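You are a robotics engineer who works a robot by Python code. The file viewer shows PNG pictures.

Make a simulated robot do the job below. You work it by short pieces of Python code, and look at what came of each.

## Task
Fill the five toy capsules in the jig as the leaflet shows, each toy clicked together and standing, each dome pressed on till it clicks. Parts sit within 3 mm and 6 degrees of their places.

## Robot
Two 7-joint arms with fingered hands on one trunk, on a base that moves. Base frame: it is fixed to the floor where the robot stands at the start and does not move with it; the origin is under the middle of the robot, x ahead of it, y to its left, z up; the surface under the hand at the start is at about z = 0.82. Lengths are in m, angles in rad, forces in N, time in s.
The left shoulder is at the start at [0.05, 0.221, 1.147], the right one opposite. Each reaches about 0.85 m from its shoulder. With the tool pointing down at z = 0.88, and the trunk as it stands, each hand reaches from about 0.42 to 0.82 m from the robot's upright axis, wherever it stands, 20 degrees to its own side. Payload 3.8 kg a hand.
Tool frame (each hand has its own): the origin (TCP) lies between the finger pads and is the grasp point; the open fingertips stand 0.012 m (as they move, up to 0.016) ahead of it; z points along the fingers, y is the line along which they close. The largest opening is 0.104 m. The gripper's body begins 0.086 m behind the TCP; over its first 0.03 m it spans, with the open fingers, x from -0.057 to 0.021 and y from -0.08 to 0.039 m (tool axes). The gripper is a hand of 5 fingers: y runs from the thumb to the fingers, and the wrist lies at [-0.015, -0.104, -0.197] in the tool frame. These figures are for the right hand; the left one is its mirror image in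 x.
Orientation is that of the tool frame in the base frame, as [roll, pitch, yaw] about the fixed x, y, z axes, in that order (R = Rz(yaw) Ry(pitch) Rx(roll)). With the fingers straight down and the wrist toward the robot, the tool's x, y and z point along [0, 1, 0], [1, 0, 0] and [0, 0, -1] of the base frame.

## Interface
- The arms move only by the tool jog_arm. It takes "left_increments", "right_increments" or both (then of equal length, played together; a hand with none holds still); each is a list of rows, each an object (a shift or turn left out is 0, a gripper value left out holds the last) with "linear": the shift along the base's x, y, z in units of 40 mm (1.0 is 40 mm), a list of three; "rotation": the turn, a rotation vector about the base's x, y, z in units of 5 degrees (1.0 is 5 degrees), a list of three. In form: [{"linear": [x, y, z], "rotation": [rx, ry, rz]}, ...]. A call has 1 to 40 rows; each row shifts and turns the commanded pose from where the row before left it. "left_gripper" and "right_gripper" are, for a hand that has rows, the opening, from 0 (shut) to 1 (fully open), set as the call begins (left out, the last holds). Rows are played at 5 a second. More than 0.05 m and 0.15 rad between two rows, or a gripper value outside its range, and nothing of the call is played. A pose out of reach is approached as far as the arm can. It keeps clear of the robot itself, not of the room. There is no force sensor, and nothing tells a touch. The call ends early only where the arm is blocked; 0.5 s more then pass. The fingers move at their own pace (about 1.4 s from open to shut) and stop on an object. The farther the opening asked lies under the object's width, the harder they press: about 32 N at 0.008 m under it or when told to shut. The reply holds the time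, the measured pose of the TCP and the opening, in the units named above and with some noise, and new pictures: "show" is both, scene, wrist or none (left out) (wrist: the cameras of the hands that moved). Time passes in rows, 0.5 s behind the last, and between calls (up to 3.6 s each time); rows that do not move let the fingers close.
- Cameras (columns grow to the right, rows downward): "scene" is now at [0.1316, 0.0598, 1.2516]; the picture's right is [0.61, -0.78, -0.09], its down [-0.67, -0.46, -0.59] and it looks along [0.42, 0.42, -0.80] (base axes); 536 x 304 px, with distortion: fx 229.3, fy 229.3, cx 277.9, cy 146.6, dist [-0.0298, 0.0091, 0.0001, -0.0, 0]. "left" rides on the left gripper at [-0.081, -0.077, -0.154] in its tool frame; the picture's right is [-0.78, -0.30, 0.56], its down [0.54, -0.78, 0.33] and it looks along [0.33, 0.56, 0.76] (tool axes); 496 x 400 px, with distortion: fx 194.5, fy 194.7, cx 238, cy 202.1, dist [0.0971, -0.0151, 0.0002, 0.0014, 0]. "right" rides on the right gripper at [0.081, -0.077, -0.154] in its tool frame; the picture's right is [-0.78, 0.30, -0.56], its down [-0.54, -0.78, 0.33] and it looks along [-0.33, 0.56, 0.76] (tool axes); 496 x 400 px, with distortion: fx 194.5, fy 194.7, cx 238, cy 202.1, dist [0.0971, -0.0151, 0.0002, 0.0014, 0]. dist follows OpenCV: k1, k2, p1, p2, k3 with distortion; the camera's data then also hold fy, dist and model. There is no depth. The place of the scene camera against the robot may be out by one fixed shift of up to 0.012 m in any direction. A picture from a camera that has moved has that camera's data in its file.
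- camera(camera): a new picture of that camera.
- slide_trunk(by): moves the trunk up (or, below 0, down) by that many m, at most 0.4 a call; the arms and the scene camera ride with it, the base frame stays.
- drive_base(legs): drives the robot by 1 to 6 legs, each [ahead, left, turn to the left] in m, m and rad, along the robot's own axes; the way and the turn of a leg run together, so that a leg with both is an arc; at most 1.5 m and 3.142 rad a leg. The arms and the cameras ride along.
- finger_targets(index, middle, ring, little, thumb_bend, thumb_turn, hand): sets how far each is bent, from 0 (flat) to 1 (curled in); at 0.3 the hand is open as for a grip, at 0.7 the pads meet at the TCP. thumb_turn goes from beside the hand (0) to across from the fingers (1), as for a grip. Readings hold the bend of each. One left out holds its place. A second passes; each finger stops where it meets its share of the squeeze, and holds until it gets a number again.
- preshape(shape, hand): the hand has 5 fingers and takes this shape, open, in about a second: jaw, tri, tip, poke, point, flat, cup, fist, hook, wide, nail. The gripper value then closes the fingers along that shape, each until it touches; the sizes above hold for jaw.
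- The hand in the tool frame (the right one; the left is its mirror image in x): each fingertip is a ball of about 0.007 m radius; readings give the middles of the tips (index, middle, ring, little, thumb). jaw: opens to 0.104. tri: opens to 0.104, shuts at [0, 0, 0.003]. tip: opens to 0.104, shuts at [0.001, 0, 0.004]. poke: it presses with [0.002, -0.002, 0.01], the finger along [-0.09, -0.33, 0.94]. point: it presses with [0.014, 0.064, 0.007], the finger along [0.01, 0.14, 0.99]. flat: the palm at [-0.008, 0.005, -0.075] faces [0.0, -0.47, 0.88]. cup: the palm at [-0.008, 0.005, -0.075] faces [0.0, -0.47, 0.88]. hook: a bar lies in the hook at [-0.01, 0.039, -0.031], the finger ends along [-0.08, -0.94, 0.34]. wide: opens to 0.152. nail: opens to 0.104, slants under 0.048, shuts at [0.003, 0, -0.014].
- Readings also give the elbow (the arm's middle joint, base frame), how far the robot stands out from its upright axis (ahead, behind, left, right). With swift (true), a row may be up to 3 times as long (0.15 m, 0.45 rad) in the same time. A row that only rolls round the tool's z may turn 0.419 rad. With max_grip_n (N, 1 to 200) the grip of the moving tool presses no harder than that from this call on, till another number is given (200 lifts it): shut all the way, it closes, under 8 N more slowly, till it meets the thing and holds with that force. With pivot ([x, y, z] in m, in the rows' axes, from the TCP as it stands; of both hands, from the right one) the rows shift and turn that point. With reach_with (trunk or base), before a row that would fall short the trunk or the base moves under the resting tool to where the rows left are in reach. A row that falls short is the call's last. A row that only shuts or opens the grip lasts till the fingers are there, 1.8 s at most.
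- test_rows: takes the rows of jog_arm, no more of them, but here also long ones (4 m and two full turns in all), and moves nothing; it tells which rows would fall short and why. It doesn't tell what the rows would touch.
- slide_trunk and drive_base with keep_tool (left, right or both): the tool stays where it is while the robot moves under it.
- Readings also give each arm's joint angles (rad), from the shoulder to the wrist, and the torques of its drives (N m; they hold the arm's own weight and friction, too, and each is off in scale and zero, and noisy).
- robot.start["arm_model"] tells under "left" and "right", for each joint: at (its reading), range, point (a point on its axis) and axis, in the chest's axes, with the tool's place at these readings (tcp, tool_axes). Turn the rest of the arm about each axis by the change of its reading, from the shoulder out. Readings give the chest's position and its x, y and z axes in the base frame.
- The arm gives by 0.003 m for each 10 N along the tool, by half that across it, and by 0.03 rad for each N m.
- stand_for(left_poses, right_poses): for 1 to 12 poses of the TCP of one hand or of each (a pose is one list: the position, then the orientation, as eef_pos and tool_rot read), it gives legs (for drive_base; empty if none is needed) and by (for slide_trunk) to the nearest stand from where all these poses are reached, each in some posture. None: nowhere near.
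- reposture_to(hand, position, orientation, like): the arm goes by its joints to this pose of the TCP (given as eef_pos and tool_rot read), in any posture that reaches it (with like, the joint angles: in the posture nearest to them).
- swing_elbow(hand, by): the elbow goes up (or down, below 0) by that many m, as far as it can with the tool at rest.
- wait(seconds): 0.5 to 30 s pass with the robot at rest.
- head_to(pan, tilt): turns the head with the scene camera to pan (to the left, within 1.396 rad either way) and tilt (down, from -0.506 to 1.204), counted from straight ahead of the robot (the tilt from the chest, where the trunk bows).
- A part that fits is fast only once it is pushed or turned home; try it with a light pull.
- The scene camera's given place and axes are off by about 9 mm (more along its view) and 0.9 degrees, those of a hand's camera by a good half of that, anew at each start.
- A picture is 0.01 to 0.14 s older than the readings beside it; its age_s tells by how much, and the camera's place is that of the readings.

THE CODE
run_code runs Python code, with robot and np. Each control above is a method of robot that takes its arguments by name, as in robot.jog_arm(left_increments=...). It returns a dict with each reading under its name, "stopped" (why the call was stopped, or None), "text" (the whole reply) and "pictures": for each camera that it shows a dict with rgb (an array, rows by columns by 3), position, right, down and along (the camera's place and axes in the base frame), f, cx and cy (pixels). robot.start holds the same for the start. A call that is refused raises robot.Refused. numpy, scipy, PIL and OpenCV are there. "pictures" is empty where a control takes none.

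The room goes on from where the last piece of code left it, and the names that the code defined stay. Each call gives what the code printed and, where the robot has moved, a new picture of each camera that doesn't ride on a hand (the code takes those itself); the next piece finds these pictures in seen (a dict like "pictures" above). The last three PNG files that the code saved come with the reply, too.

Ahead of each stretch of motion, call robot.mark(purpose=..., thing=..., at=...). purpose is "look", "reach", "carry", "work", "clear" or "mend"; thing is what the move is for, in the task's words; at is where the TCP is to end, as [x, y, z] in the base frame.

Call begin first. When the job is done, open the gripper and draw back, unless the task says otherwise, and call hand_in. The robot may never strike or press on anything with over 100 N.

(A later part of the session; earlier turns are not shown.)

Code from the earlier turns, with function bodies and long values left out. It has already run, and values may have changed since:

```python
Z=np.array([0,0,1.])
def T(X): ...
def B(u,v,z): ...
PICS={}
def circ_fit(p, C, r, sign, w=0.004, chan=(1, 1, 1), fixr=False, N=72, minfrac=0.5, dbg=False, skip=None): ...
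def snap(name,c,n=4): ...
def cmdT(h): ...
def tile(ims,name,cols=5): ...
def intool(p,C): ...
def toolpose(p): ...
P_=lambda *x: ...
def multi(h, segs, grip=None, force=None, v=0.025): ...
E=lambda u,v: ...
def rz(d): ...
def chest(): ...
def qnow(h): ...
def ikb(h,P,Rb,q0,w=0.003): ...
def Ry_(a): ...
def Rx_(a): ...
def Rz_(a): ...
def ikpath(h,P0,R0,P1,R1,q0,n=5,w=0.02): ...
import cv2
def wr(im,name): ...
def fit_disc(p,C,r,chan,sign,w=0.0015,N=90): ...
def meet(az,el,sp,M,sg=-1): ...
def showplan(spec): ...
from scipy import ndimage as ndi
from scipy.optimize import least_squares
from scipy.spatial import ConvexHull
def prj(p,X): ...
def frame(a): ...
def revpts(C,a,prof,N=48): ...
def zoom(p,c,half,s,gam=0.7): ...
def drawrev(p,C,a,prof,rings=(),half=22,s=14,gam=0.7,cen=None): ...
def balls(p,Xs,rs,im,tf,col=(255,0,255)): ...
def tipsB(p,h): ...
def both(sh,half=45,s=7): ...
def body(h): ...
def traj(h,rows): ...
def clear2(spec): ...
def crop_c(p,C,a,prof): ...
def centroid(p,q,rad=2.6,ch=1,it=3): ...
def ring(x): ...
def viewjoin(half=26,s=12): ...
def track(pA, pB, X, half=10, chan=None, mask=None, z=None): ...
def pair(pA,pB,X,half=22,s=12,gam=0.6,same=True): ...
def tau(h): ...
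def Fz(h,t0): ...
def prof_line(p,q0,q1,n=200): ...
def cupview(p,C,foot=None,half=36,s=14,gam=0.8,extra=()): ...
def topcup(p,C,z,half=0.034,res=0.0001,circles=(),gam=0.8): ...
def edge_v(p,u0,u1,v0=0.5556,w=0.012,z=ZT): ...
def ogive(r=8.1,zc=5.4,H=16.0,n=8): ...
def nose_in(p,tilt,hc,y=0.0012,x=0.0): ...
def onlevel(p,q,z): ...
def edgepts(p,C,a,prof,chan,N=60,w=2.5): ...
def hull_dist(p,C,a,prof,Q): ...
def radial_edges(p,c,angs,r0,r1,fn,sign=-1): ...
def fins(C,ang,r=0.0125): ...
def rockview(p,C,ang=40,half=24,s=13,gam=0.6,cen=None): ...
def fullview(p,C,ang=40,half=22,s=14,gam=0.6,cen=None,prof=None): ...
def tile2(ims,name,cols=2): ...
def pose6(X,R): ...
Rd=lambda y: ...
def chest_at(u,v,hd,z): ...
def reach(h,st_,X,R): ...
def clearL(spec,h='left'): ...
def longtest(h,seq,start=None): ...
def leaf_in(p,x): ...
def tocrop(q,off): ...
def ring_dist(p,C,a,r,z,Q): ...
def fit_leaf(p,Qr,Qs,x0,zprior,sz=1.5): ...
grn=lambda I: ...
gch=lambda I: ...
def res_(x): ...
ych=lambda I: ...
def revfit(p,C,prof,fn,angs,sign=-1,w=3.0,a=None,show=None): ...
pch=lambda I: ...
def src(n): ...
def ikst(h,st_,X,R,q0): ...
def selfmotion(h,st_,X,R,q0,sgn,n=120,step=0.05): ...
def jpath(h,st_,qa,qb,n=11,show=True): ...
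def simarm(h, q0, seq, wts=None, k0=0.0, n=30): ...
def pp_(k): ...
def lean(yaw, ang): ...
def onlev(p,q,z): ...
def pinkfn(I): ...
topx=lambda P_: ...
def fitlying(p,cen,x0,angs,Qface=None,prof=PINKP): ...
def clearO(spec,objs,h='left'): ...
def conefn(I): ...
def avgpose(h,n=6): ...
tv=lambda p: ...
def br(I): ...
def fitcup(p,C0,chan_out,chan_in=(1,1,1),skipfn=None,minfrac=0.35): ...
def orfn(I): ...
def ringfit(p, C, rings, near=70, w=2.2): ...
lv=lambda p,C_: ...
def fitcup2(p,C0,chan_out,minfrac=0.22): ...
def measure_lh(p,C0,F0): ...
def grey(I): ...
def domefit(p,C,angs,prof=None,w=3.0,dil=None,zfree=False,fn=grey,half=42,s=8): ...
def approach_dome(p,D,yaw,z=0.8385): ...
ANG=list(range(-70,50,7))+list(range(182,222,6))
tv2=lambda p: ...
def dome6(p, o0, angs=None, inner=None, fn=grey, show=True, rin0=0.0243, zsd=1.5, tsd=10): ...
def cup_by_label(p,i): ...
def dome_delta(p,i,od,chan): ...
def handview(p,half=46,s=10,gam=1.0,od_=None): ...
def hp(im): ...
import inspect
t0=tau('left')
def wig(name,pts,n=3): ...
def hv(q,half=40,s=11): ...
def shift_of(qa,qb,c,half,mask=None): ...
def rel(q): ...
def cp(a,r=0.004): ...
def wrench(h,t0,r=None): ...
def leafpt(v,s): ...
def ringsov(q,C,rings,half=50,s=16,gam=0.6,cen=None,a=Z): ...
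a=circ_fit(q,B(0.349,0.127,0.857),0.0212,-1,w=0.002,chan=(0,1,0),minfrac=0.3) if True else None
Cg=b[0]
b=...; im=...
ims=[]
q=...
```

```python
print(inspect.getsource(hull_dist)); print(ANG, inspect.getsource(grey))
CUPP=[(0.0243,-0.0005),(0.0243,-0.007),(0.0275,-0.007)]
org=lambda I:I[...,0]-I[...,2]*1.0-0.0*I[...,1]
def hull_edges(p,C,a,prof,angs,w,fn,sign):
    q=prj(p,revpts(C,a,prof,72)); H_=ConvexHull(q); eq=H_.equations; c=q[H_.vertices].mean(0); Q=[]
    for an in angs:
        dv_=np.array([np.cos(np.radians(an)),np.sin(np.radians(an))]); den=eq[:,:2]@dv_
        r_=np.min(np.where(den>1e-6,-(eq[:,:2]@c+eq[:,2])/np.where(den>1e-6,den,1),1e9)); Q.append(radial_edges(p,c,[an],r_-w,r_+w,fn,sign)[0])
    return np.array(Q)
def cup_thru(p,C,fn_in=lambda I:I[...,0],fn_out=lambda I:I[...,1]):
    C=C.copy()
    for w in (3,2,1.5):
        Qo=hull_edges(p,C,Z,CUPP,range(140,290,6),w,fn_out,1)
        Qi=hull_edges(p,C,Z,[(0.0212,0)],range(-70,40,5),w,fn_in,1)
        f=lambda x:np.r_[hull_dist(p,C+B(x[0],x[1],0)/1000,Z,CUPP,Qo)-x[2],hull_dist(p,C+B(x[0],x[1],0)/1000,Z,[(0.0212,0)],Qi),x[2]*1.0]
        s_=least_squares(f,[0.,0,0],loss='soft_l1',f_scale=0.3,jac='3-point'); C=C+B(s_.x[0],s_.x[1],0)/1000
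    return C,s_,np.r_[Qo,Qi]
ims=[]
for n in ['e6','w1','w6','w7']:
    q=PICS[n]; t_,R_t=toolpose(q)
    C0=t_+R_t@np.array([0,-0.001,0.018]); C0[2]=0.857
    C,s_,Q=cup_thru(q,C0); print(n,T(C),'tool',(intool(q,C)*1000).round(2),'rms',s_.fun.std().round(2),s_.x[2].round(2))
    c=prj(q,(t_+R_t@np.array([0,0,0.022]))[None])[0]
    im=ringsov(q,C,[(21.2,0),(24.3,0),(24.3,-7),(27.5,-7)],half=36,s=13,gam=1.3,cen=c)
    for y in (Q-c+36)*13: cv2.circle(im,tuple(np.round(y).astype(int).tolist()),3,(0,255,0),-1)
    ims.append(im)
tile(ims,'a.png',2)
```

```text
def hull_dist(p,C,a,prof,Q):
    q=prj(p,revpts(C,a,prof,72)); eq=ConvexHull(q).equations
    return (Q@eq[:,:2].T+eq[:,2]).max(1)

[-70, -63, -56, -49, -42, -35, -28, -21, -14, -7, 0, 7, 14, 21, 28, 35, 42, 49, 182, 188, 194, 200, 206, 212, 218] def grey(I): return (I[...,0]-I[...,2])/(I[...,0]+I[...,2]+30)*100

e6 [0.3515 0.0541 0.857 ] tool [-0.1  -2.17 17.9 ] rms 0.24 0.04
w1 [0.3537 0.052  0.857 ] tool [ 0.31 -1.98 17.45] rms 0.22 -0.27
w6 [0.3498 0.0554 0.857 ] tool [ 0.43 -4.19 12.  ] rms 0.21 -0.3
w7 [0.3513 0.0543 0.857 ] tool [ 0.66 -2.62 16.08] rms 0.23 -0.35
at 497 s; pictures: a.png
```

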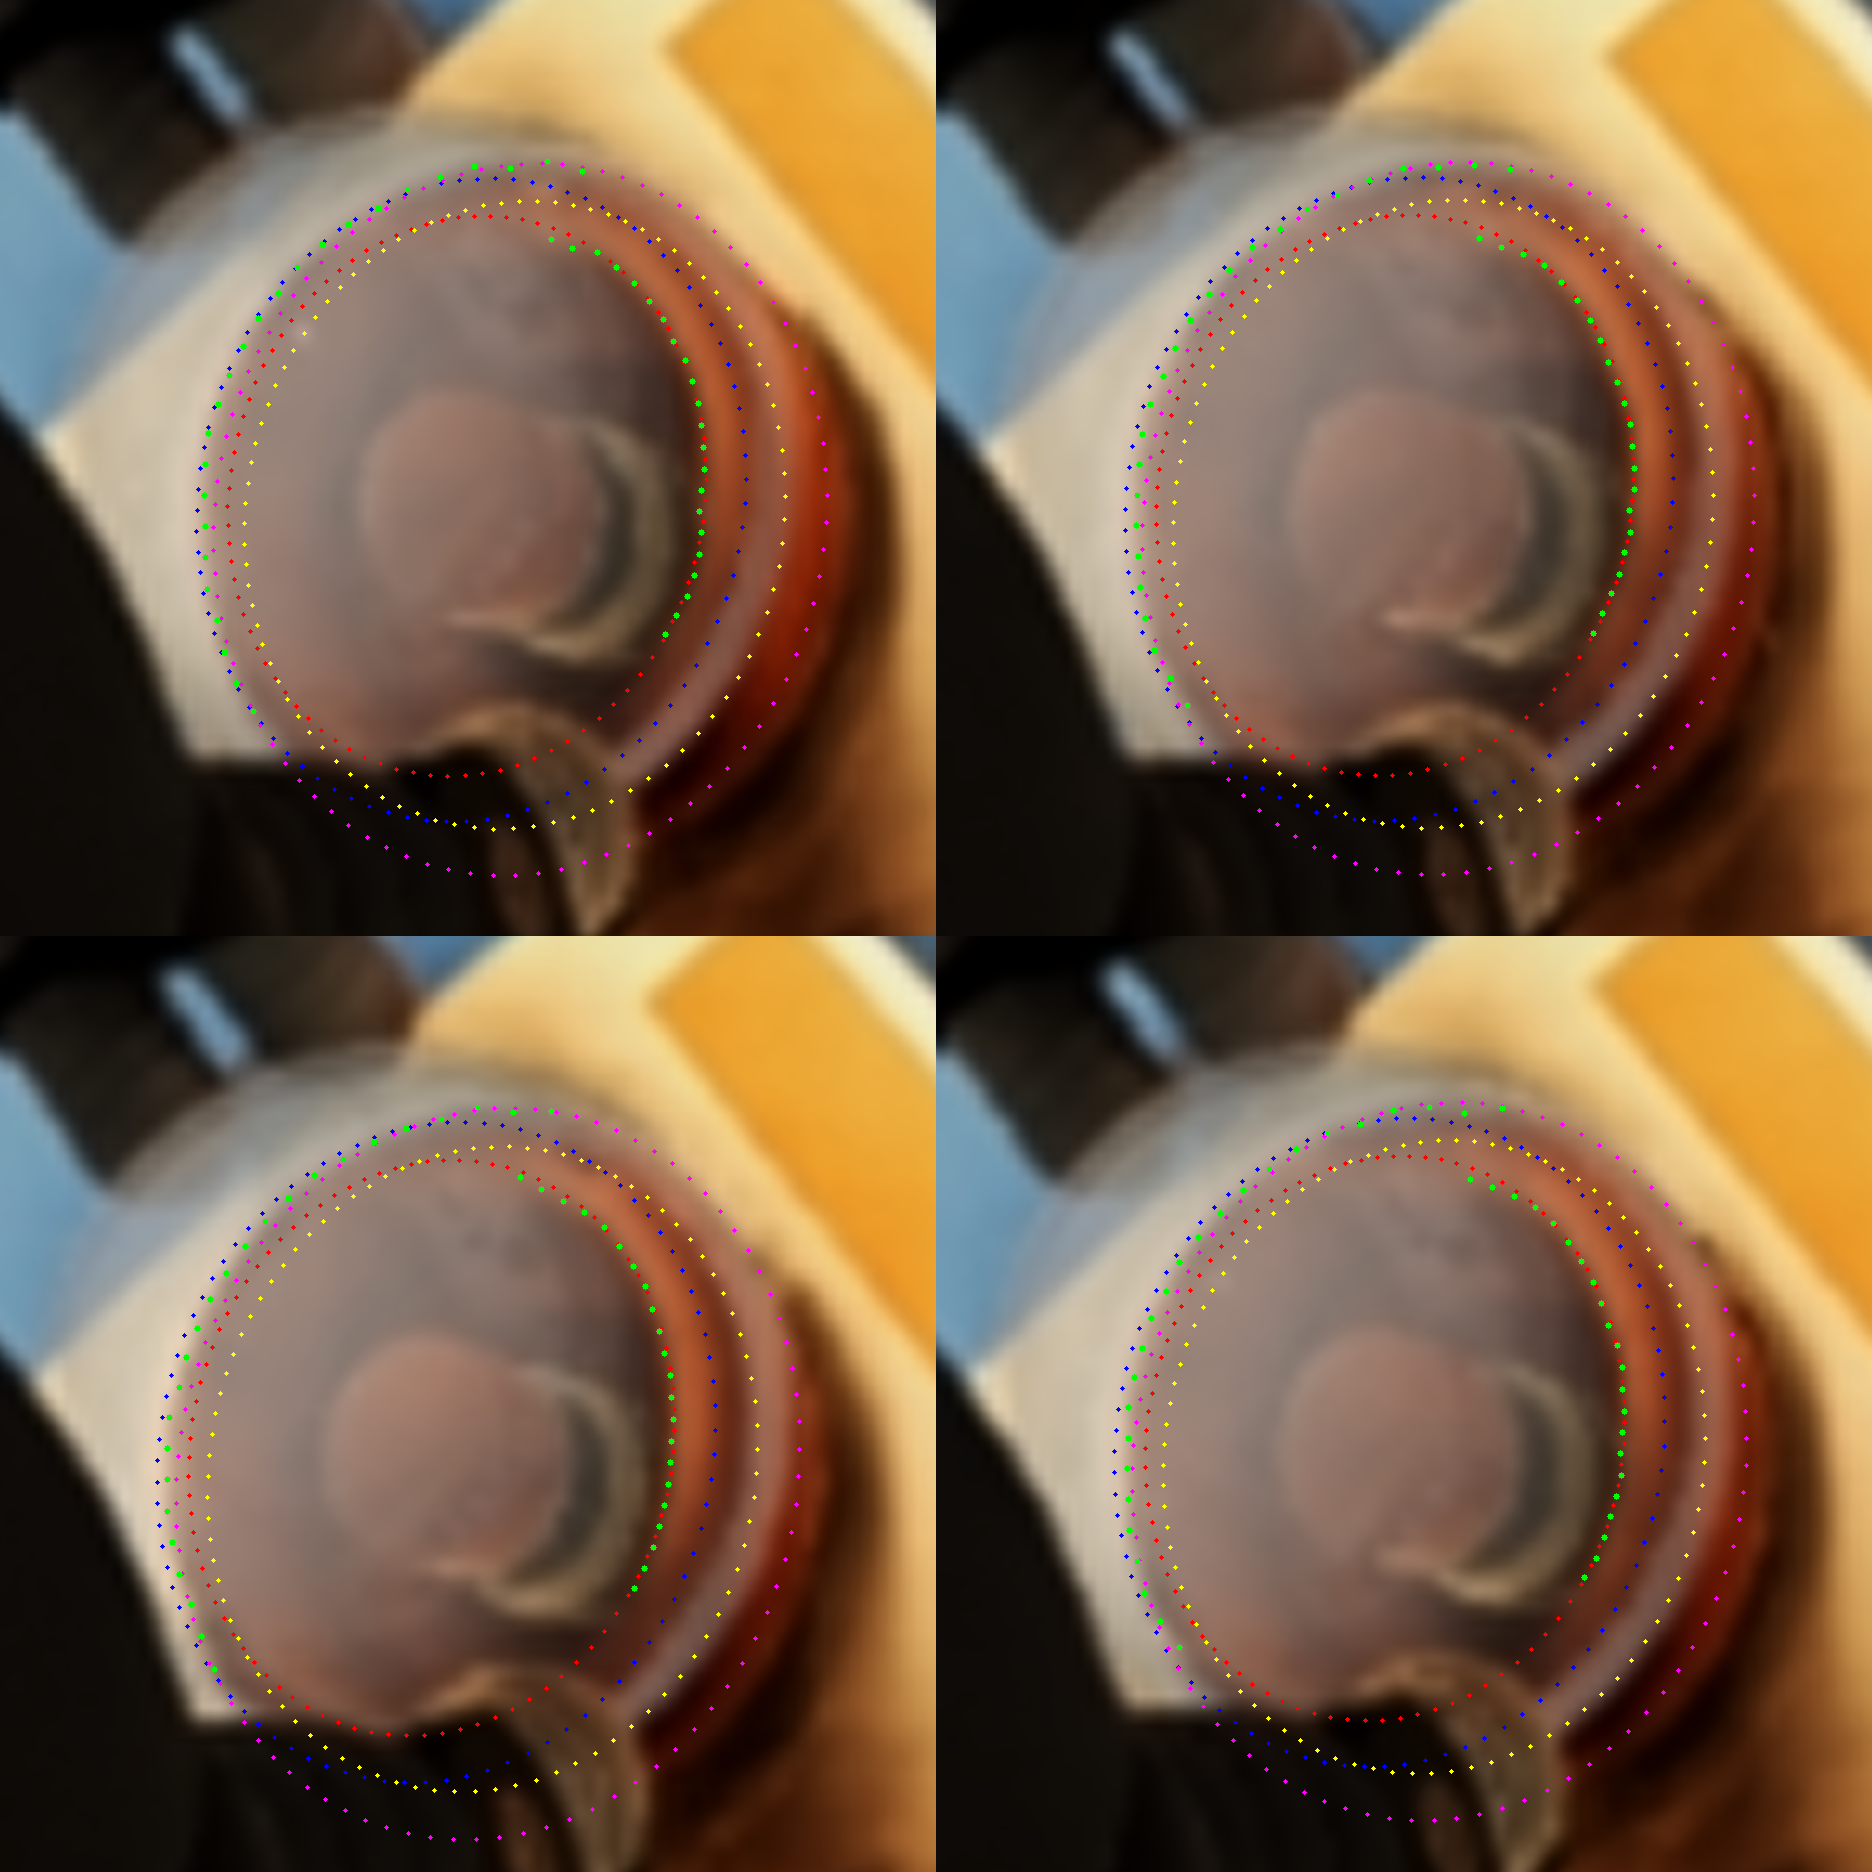

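```python
def band_fit(p,D,a=Z,angs=range(-66,56,5),r=0.02595,fn=lambda I:I[...,2]):
    D=D.copy()
    for w in (2.5,1.8,1.5):
        q=prj(p,revpts(D,a,[(r,0)],144)); c=q.mean(0); Q=[]
        th=np.degrees(np.arctan2(*(q-c).T[::-1])); rr=np.linalg.norm(q-c,axis=1); o=np.argsort(th)
        for an in angs:
            r_=np.interp(an,th[o],rr[o]); dv=np.array([np.cos(np.radians(an)),np.sin(np.radians(an))])
            rs=np.arange(r_-w-3,r_+w+3,0.05); P_=c+rs[:,None]*dv
            I=np.stack([ndi.map_coordinates(p['rgb'][...,k].astype(float),[P_[:,1],P_[:,0]],order=3) for k in range(3)],1)
            g=-ndi.gaussian_filter1d(fn(I),24,order=2,mode='nearest'); m=abs(rs-r_)<w
            Q.append(P_[m][np.argmax(g[m])])
        Q=np.array(Q)
        s_=least_squares(lambda x:hull_dist(p,D+B(x[0],x[1],0)/1000,a,[(r,0)],Q),[0.,0],loss='soft_l1',f_scale=0.3,jac='3-point'); D=D+B(*s_.x,0)/1000
    return D,s_.fun.std(),Q
for n in ['d1d','d1e','e1','e2','e3','e4','e5','e6','e7','e8','w1','w2','w3','w4','w5','w6','w7','w8','w9b']:
    q=PICS[n]; t_,R_t=toolpose(q)
    D,rms,Q=band_fit(q,t_+R_t@np.array([0,-0.001,0.019]),angs=range(-40,52,4) if n[0]!='d' else range(-90,52,4))
    s=f"{n} dome tool {(intool(q,D)*1000).round(2)} rms {rms:.2f} z {D[2]:.4f}"
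    if n[0]!='d' and n!='e1':
        C0=t_+R_t@np.array([0,-0.001,0.018]); C0[2]=0.857
        C,s_,_=cup_thru(q,C0); ct=intool(q,C)*1000; dt_=intool(q,D)*1000
        tang=np.array([0.69,-0.724]); rad=np.array([0.724,0.69])
        s+=f"  cup {ct.round(2)} T {T(C)[:2]}  cup-dome tang {(ct-dt_)[:2]@tang:.2f} rad {(ct-dt_)[:2]@rad:.2f}"
    print(s)
```

```text
d1d dome tool [-0.32 -0.95 19.  ] rms 0.27 z 0.8315
d1e dome tool [-0.24 -0.97 19.  ] rms 0.25 z 0.8346
e1 dome tool [-0.21 -1.3  19.  ] rms 0.47 z 0.8791
e2 dome tool [-0.45 -1.14 19.  ] rms 0.26 z 0.8607  cup [-0.34 -0.56 22.66] T [0.3504 0.0534]  cup-dome tang -0.34 rad 0.48
e3 dome tool [-0.85 -0.92 19.  ] rms 0.40 z 0.8563  cup [ 0.61 -1.92 18.29] T [0.3503 0.0535]  cup-dome tang 1.73 rad 0.36
e4 dome tool [-0.74 -1.12 19.  ] rms 0.29 z 0.8575  cup [-1.11 -1.73 19.54] T [0.3497 0.0538]  cup-dome tang 0.19 rad -0.69
e5 dome tool [-1.27 -1.03 19.  ] rms 0.30 z 0.8555  cup [-0.59 -2.47 17.49] T [0.3515 0.0536]  cup-dome tang 1.52 rad -0.49
e6 dome tool [-1.25 -0.64 19.01] rms 0.43 z 0.8559  cup [-0.1  -2.17 17.9 ] T [0.3515 0.0541]  cup-dome tang 1.90 rad -0.22
e7 dome tool [-1.4  -0.1  19.02] rms 0.54 z 0.8544  cup [-0.56 -2.61 16.37] T [0.3507 0.054 ]  cup-dome tang 2.40 rad -1.13
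e8 dome tool [-1.03 -1.02 19.  ] rms 0.35 z 0.8597  cup [-0.57 -2.2  21.75] T [0.35   0.0541]  cup-dome tang 1.17 rad -0.48
w1 dome tool [-1.11 -1.19 19.  ] rms 0.37 z 0.8555  cup [ 0.31 -1.98 17.45] T [0.3537 0.052 ]  cup-dome tang 1.55 rad 0.48
w2 dome tool [-1.6  -0.74 19.01] rms 0.15 z 0.8559  cup [-0.41 -1.38 17.86] T [0.3528 0.0549]  cup-dome tang 1.29 rad 0.42
w3 dome tool [-0.02 -1.53 18.99] rms 0.32 z 0.8522  cup [ 0.86 -3.22 14.16] T [0.3515 0.0542]  cup-dome tang 1.83 rad -0.53
w4 dome tool [-1.35 -1.33 19.  ] rms 0.48 z 0.8568  cup [ 0.92 -1.85 18.8 ] T [0.3519 0.0542]  cup-dome tang 1.94 rad 1.28
w5 dome tool [-1.67 -1.2  19.  ] rms 0.49 z 0.8597  cup [ 1.08 -1.97 21.72] T [0.3512 0.0537]  cup-dome tang 2.46 rad 1.46
w6 dome tool [-0.13 -1.59 18.98] rms 0.50 z 0.8501  cup [ 0.43 -4.19 12.  ] T [0.3498 0.0554]  cup-dome tang 2.27 rad -1.39
w7 dome tool [-0.7  -1.19 19.  ] rms 0.45 z 0.8541  cup [ 0.66 -2.62 16.08] T [0.3513 0.0543]  cup-dome tang 1.98 rad -0.00
w8 dome tool [-0.51 -1.33 19.  ] rms 0.29 z 0.8566  cup [ 1.69 -2.44 18.64] T [0.353 0.055]  cup-dome tang 2.33 rad 0.83
w9b dome tool [-0.66 -1.29 19.  ] rms 0.30 z 0.8628  cup [ 2.65 -1.76 24.81] T [0.3535 0.0539]  cup-dome tang 2.63 rad 2.08
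at 497 s; pictures: none, as the robot has not moved
```

```python
tang=np.array([0.69,-0.724]); rad=np.array([0.724,0.69])
odm=np.array([-0.35,-1.1,19.0])/1000
def align(q,zoff=None,fn_in=lambda I:I[...,0],fn_out=lambda I:I[...,1],show=True):
    t_,R_t=toolpose(q); dz=0 if zoff is None else t_[2]-zoff   # reading minus believed TCP height
    D,rms,Qd=band_fit(q,t_+R_t@odm,angs=range(-40,52,4))
    C0=t_+R_t@np.array([0,-0.001,t_[2]-dz-0.857]); C0[2]=0.857+dz
    C,s_,Q=cup_thru(q,C0,fn_in,fn_out); ct=intool(q,C)*1000
    d1_=ct-odm*1000; d2_=ct-intool(q,D)*1000
    print(q['name'],'cup in tool',ct.round(2),'vs fixed dome: tang %.2f rad %.2f'%(d1_[:2]@tang,d1_[:2]@rad),' vs band: tang %.2f rad %.2f'%(d2_[:2]@tang,d2_[:2]@rad),'rim above lip %.1f'%d1_[2],'table',(T(R_t@np.r_[d1_[:2],0])[:2]).round(2))
    c=prj(q,(t_+R_t@np.array([0,0,0.022]))[None])[0]
    im=ringsov(q,C,[(21.2,0),(24.3,0),(24.3,-7),(27.5,-7)],half=36,s=13,gam=1.2,cen=c)
    for y in (np.r_[Q,Qd]-c+36)*13: cv2.circle(im,tuple(np.round(y).astype(int).tolist()),3,(0,255,0),-1)
    return T(R_t@np.r_[d1_[:2],0])/1000,im
d,im0=align(PICS['w9b'],0.8806)
robot.mark(purpose='mend',thing='dome on the orange capsule',at=[float(x) for x in B(0.3543,0.053,0.878)])
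c_=cmdT('left')
multi('left',[([(c_[0]+0.0028,c_[1]+0.0006,c_[2]),(c_[0]+0.0028,c_[1]+0.0006,0.8780)],None,4)])
q=snap('x1','left',8); d,im=align(q,0.8783); rel(q)
tile([im0,im],'a.png',2)
```

```text
w9b cup in tool [ 2.21 -2.26 23.59] vs fixed dome: tang 2.61 rad 1.05  vs band: tang 2.69 rad 1.40 rim above lip 4.6 table [2.73 0.67]
left T [0.3534 0.054  0.8772] yaw -100.8 tilt [-0.16  0.17] w 0.0405 q [1.018, 0.407, -0.37, 0.737, 0.449, -0.984, 0.145] t 498.0 ('err', array([-0.9,  0.9, -0.8]))
x1 cup in tool [-0.88 -1.13 21.31] vs fixed dome: tang -0.35 rad -0.41  vs band: tang -0.82 rad -0.32 rim above lip 2.3 table [-0.52  0.13]
x1 toy [ 1.86 -1.18] cup far [0.61 0.45] label [ 2.61 -1.45]
at 498 s; pictures: scene, a.png
```

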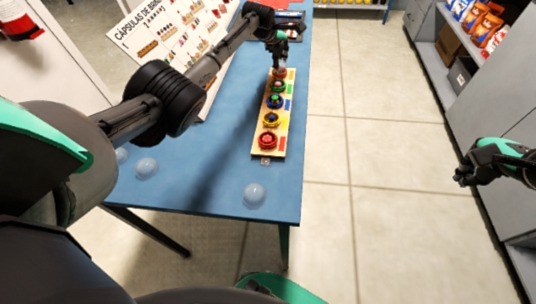

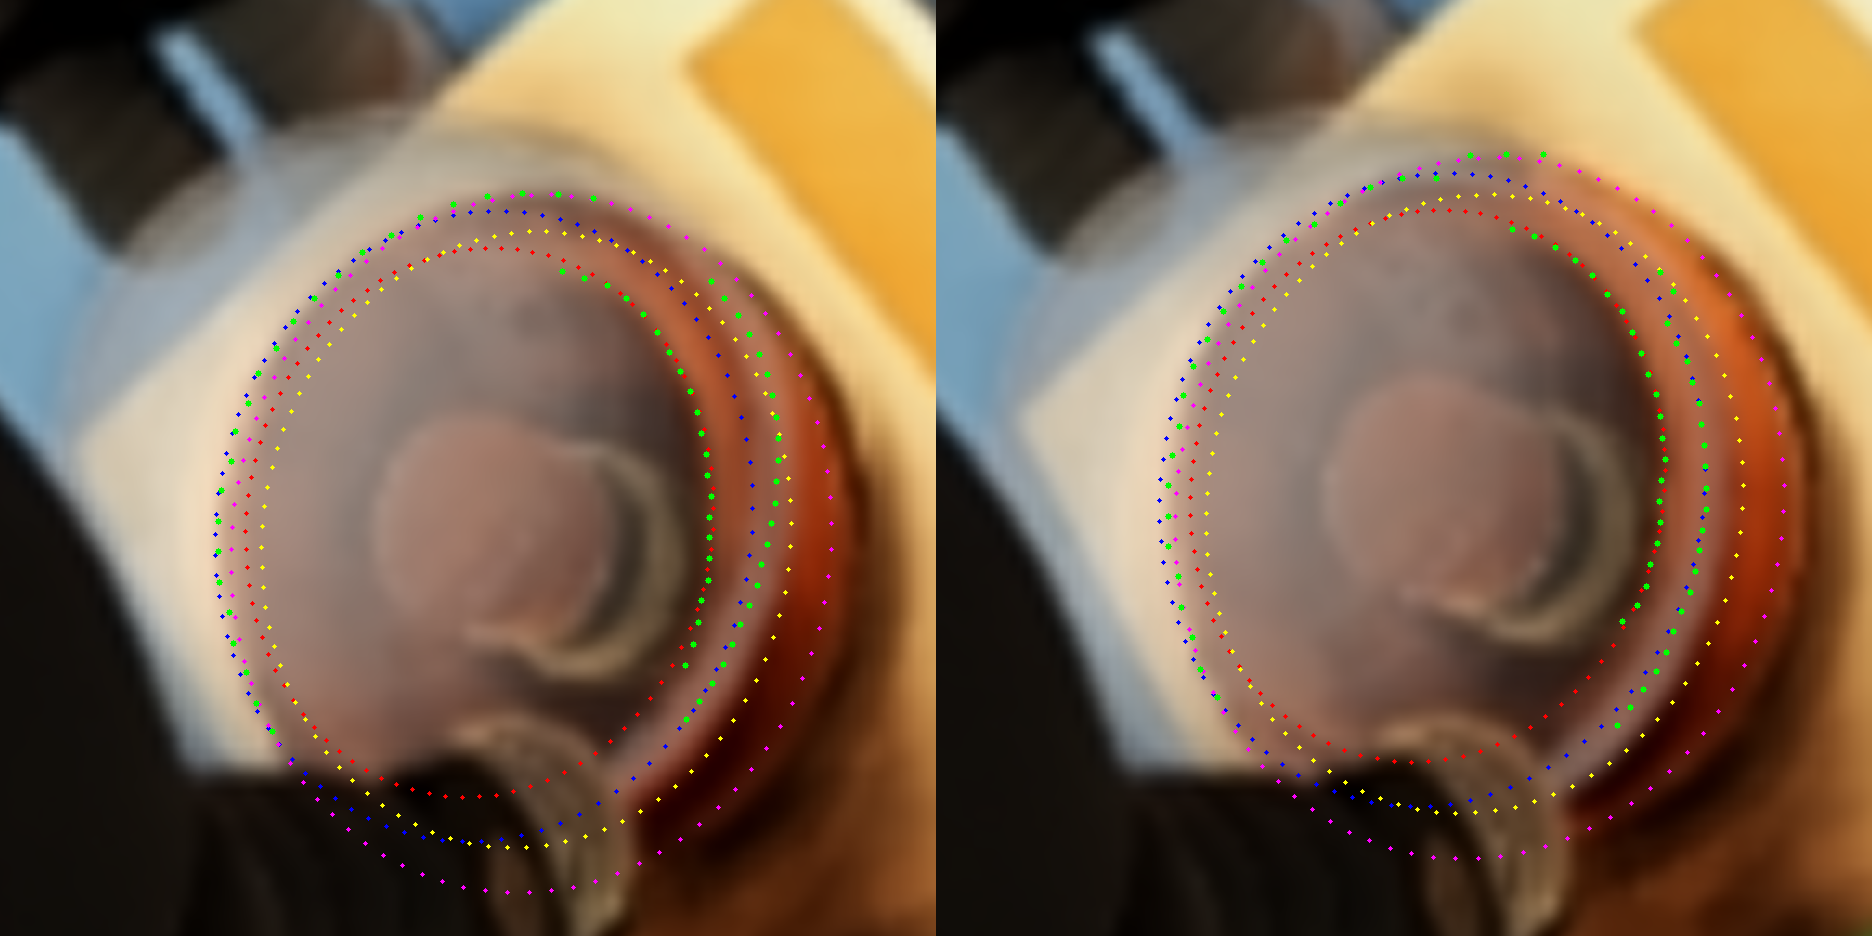

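```python
robot.mark(purpose='work',thing='dome on the orange capsule',at=[float(x) for x in B(0.3537,0.053,0.868)])
c_=cmdT('left')
multi('left',[([(c_[0]-0.0006,c_[1]-0.0001,0.8765),(c_[0]-0.0006,c_[1]-0.0001,0.8705)],None,5)])
q=snap('x2','left',8); d,im=align(q); rel(q); print(wrench('left',t0)[0])
tile([hv(PICS['w6'],36,13),im],'a.png',2)
```

```text
left T [0.3522 0.0536 0.8741] yaw -100.8 tilt [-0.25 -0.35] w 0.0409 q [1.018, 0.401, -0.37, 0.721, 0.447, -0.962, 0.143] t 499.5 ('err', array([-1.5,  0.6,  3.6]))
x2 cup in tool [-0.16 -1.2  17.07] vs fixed dome: tang 0.20 rad 0.07  vs band: tang 0.83 rad 1.04 rim above lip -1.9 table [0.21 0.06]
x2 toy [-1.13 -1.47] cup far [-1.63  0.82] label [ 0.67 -1.31]
[ 0.3 -0.8  4.3]
at 500 s; pictures: scene, a.png
```

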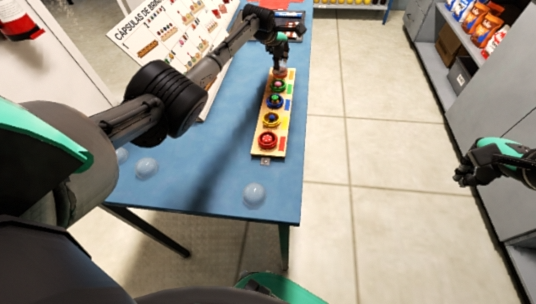

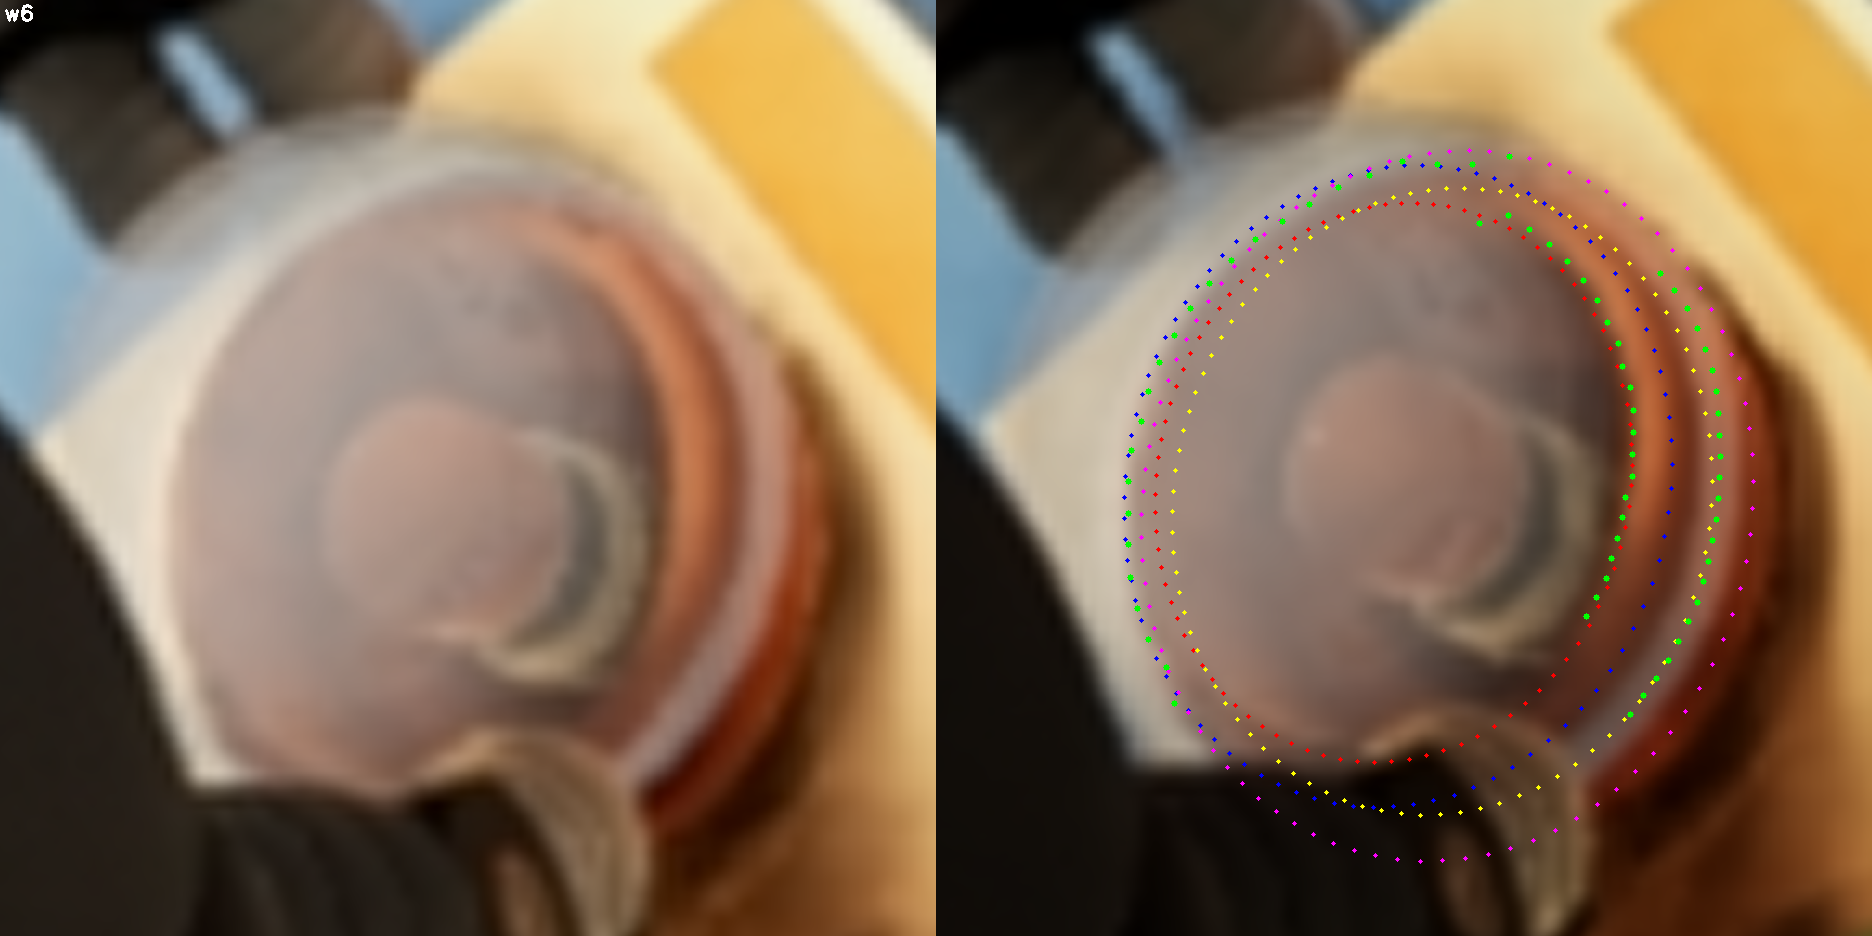

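```python
c_=cmdT('left'); comp=np.array([0.19,0.12,-1.])
multi('left',[([tuple(c_+comp*0.021)],None,6)])
q=snap('x3','left',8); d,im=align(q); rel(q); print(wrench('left',t0)[0])
tile([hv(PICS['x2'],36,13),hv(q,36,13)],'a.png',2); wr(im,'b.png')
```

```text
left T [0.3525 0.0538 0.8709] yaw -100.7 tilt [-0.85 -1.78] w 0.0421 q [1.002, 0.401, -0.363, 0.716, 0.449, -0.922, 0.14] t 500.9 ('err', array([-5.2, -1.7, 21.4]))
x3 cup in tool [ 0.2  -1.8  13.89] vs fixed dome: tang 0.88 rad -0.09  vs band: tang 0.66 rad 0.25 rim above lip -5.1 table [0.67 0.59]
x3 toy [-2.89 -1.13] cup far [-2.72  1.36] label [ 0.29 -0.94]
[ 0.  -0.2 26.1]
at 501 s; pictures: scene, a.png, b.png
```

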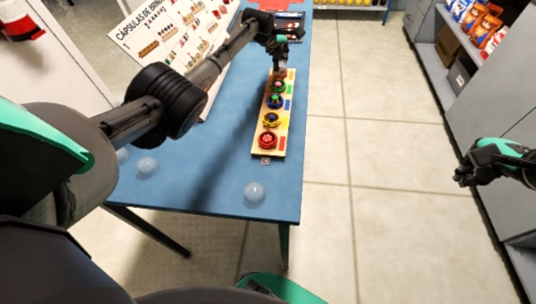

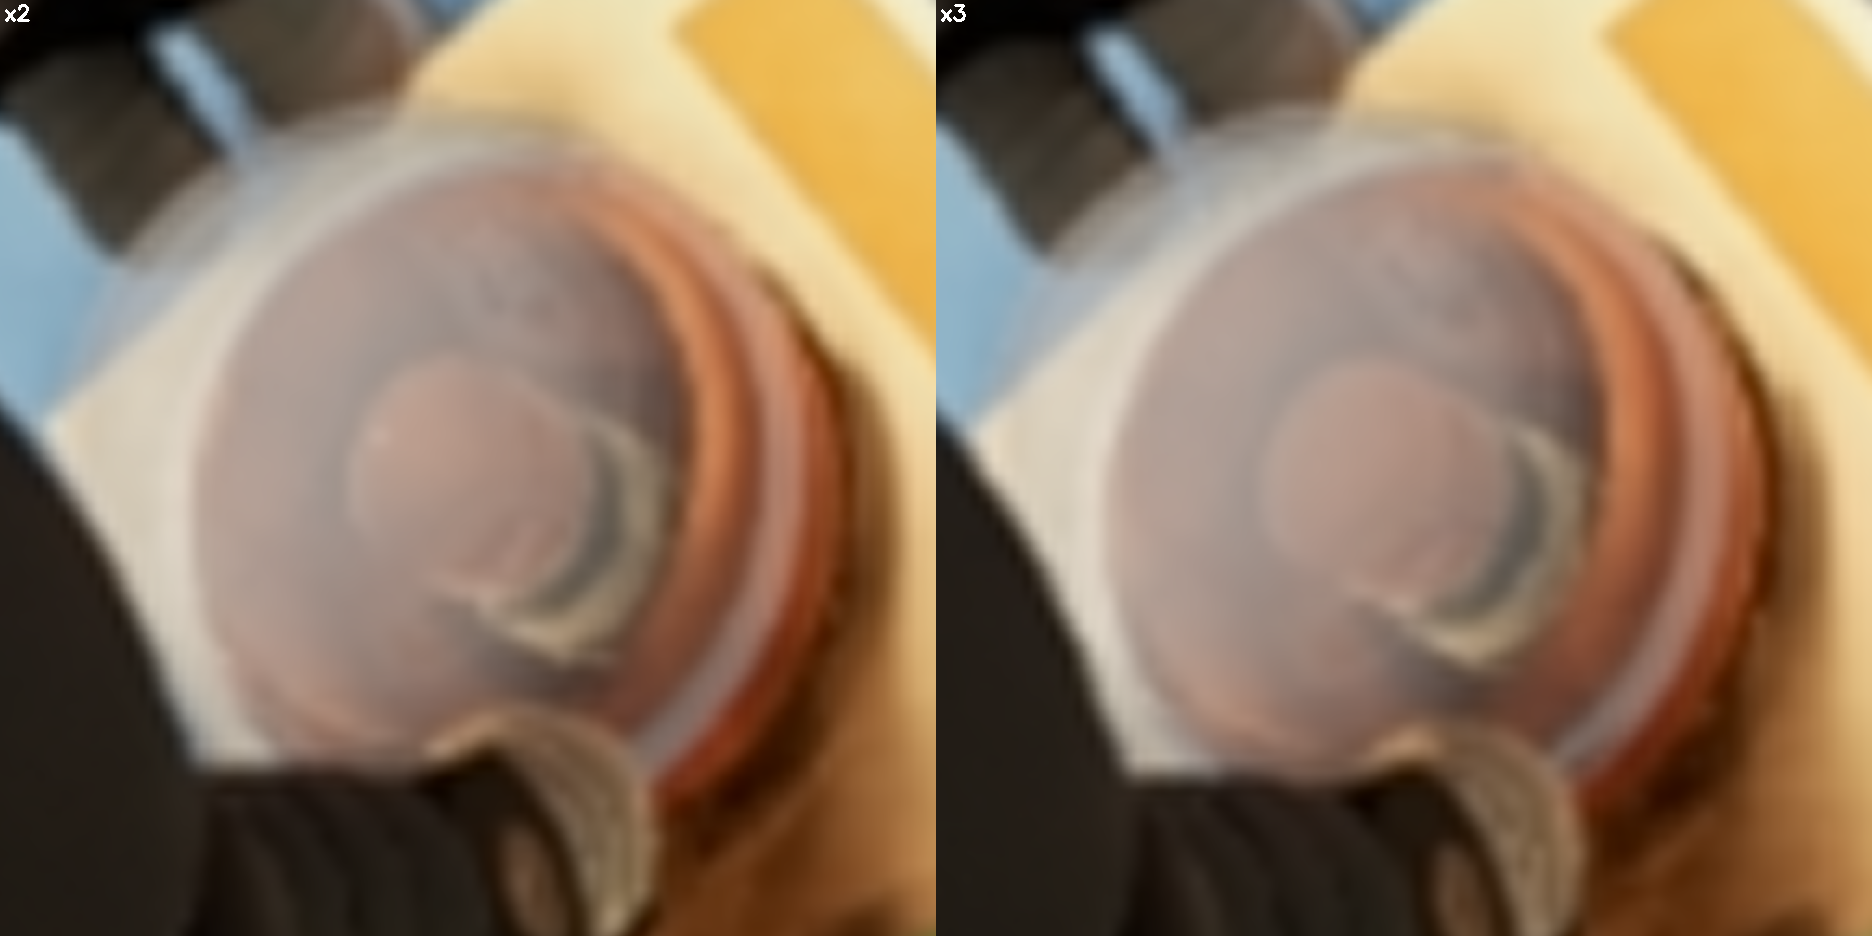

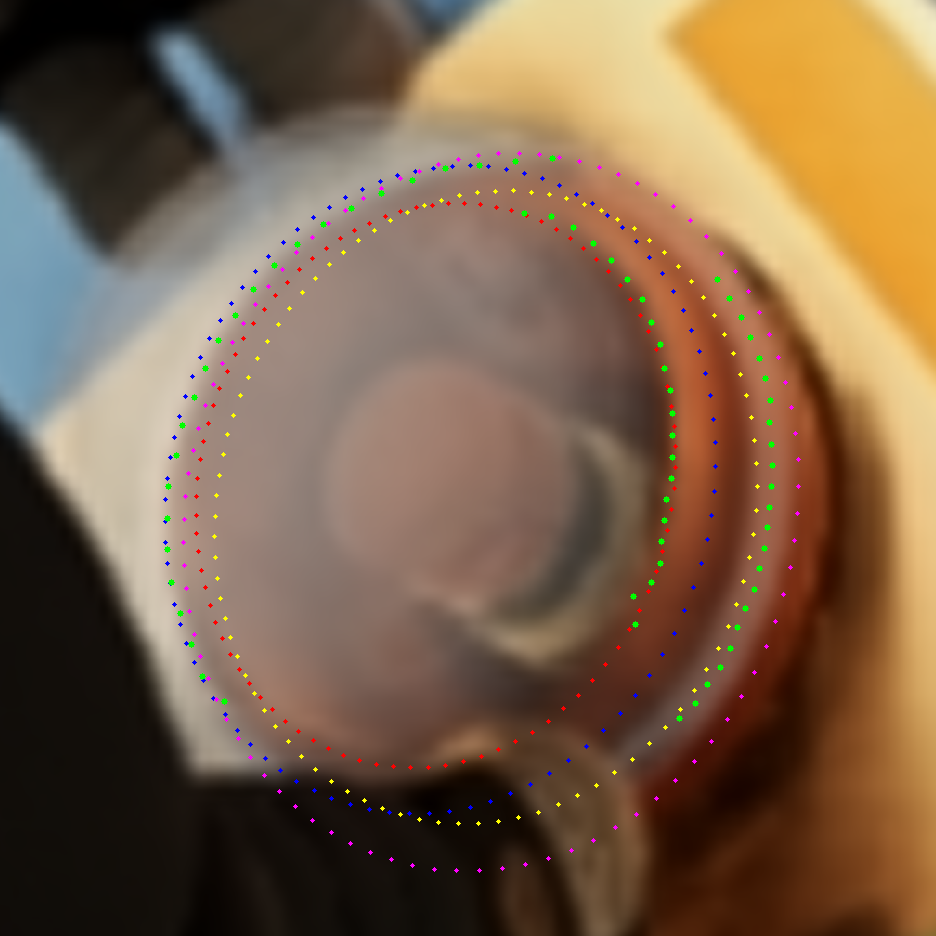

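```python
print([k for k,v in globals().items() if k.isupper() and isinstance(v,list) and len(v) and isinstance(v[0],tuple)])
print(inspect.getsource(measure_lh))
def hv2(q,half=40,s=12,gam=1.0):
    t_,R_t=toolpose(q); c=prj(q,(t_+R_t@np.array([0,0,0.026]))[None])[0]
    qq=dict(q); g=q['rgb'].astype(np.float32); qq['rgb']=g+1.2*(g-cv2.GaussianBlur(g,(0,0),1.3))
    a,_=zoom(qq,c,half,s,gam); cv2.putText(a,q['name'],(4,20),0,0.7,(255,255,255),2); return a
tile([hv2(PICS[n]) for n in ['x1','w7','x2','x3']],'a.png',2)
```

```text
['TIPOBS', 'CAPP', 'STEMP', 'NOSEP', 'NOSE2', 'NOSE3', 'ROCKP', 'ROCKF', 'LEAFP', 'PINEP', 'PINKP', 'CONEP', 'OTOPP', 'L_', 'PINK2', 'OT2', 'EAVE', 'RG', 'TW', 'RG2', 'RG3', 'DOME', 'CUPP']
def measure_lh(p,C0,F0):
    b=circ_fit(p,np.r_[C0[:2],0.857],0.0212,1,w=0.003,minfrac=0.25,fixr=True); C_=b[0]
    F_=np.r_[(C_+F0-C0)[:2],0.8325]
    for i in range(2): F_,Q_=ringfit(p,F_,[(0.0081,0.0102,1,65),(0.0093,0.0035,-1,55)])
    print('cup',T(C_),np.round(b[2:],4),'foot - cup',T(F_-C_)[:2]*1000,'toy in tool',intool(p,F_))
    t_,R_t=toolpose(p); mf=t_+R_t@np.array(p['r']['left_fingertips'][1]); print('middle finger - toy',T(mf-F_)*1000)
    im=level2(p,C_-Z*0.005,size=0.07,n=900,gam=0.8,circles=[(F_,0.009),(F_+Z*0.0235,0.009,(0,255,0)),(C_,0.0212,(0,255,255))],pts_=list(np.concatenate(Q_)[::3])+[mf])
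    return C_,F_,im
at 501 s; pictures: a.png
```

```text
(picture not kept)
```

```python
robot.mark(purpose='mend',thing='dome on the orange capsule',at=[float(x) for x in B(0.3522,0.0515,0.873)])
cA=np.array([0.3537,0.0530,0.8725])
dfin=np.array([-0.62,-0.78,0])
multi('left',[([tuple(cA)],None,5),([tuple(cA+dfin*0.0025)],None,3)])
q=snap('x4','left',8); d,im=align(q); rel(q); print(wrench('left',t0)[0])
tile([hv2(PICS['x2']),hv2(q)],'a.png',2)
```

```text
left T [0.3508 0.0529 0.8745] yaw -100.7 tilt [-0.16 -0.  ] w 0.041 q [1.03, 0.393, -0.368, 0.698, 0.442, -0.96, 0.136] t 502.6 ('err', array([-1.4,  1.8,  2. ]))
x4 cup in tool [ 2.09 -1.24 17.52] vs fixed dome: tang 1.78 rad 1.67  vs band: tang 1.88 rad 1.57 rim above lip -1.5 table [ 2.42 -0.32]
x4 toy [-2.46 -2.22] cup far [-2.84  1.45] label [ 0.25 -0.88]
[ 0.7 -0.5  2.9]
at 503 s; pictures: scene, a.png
```

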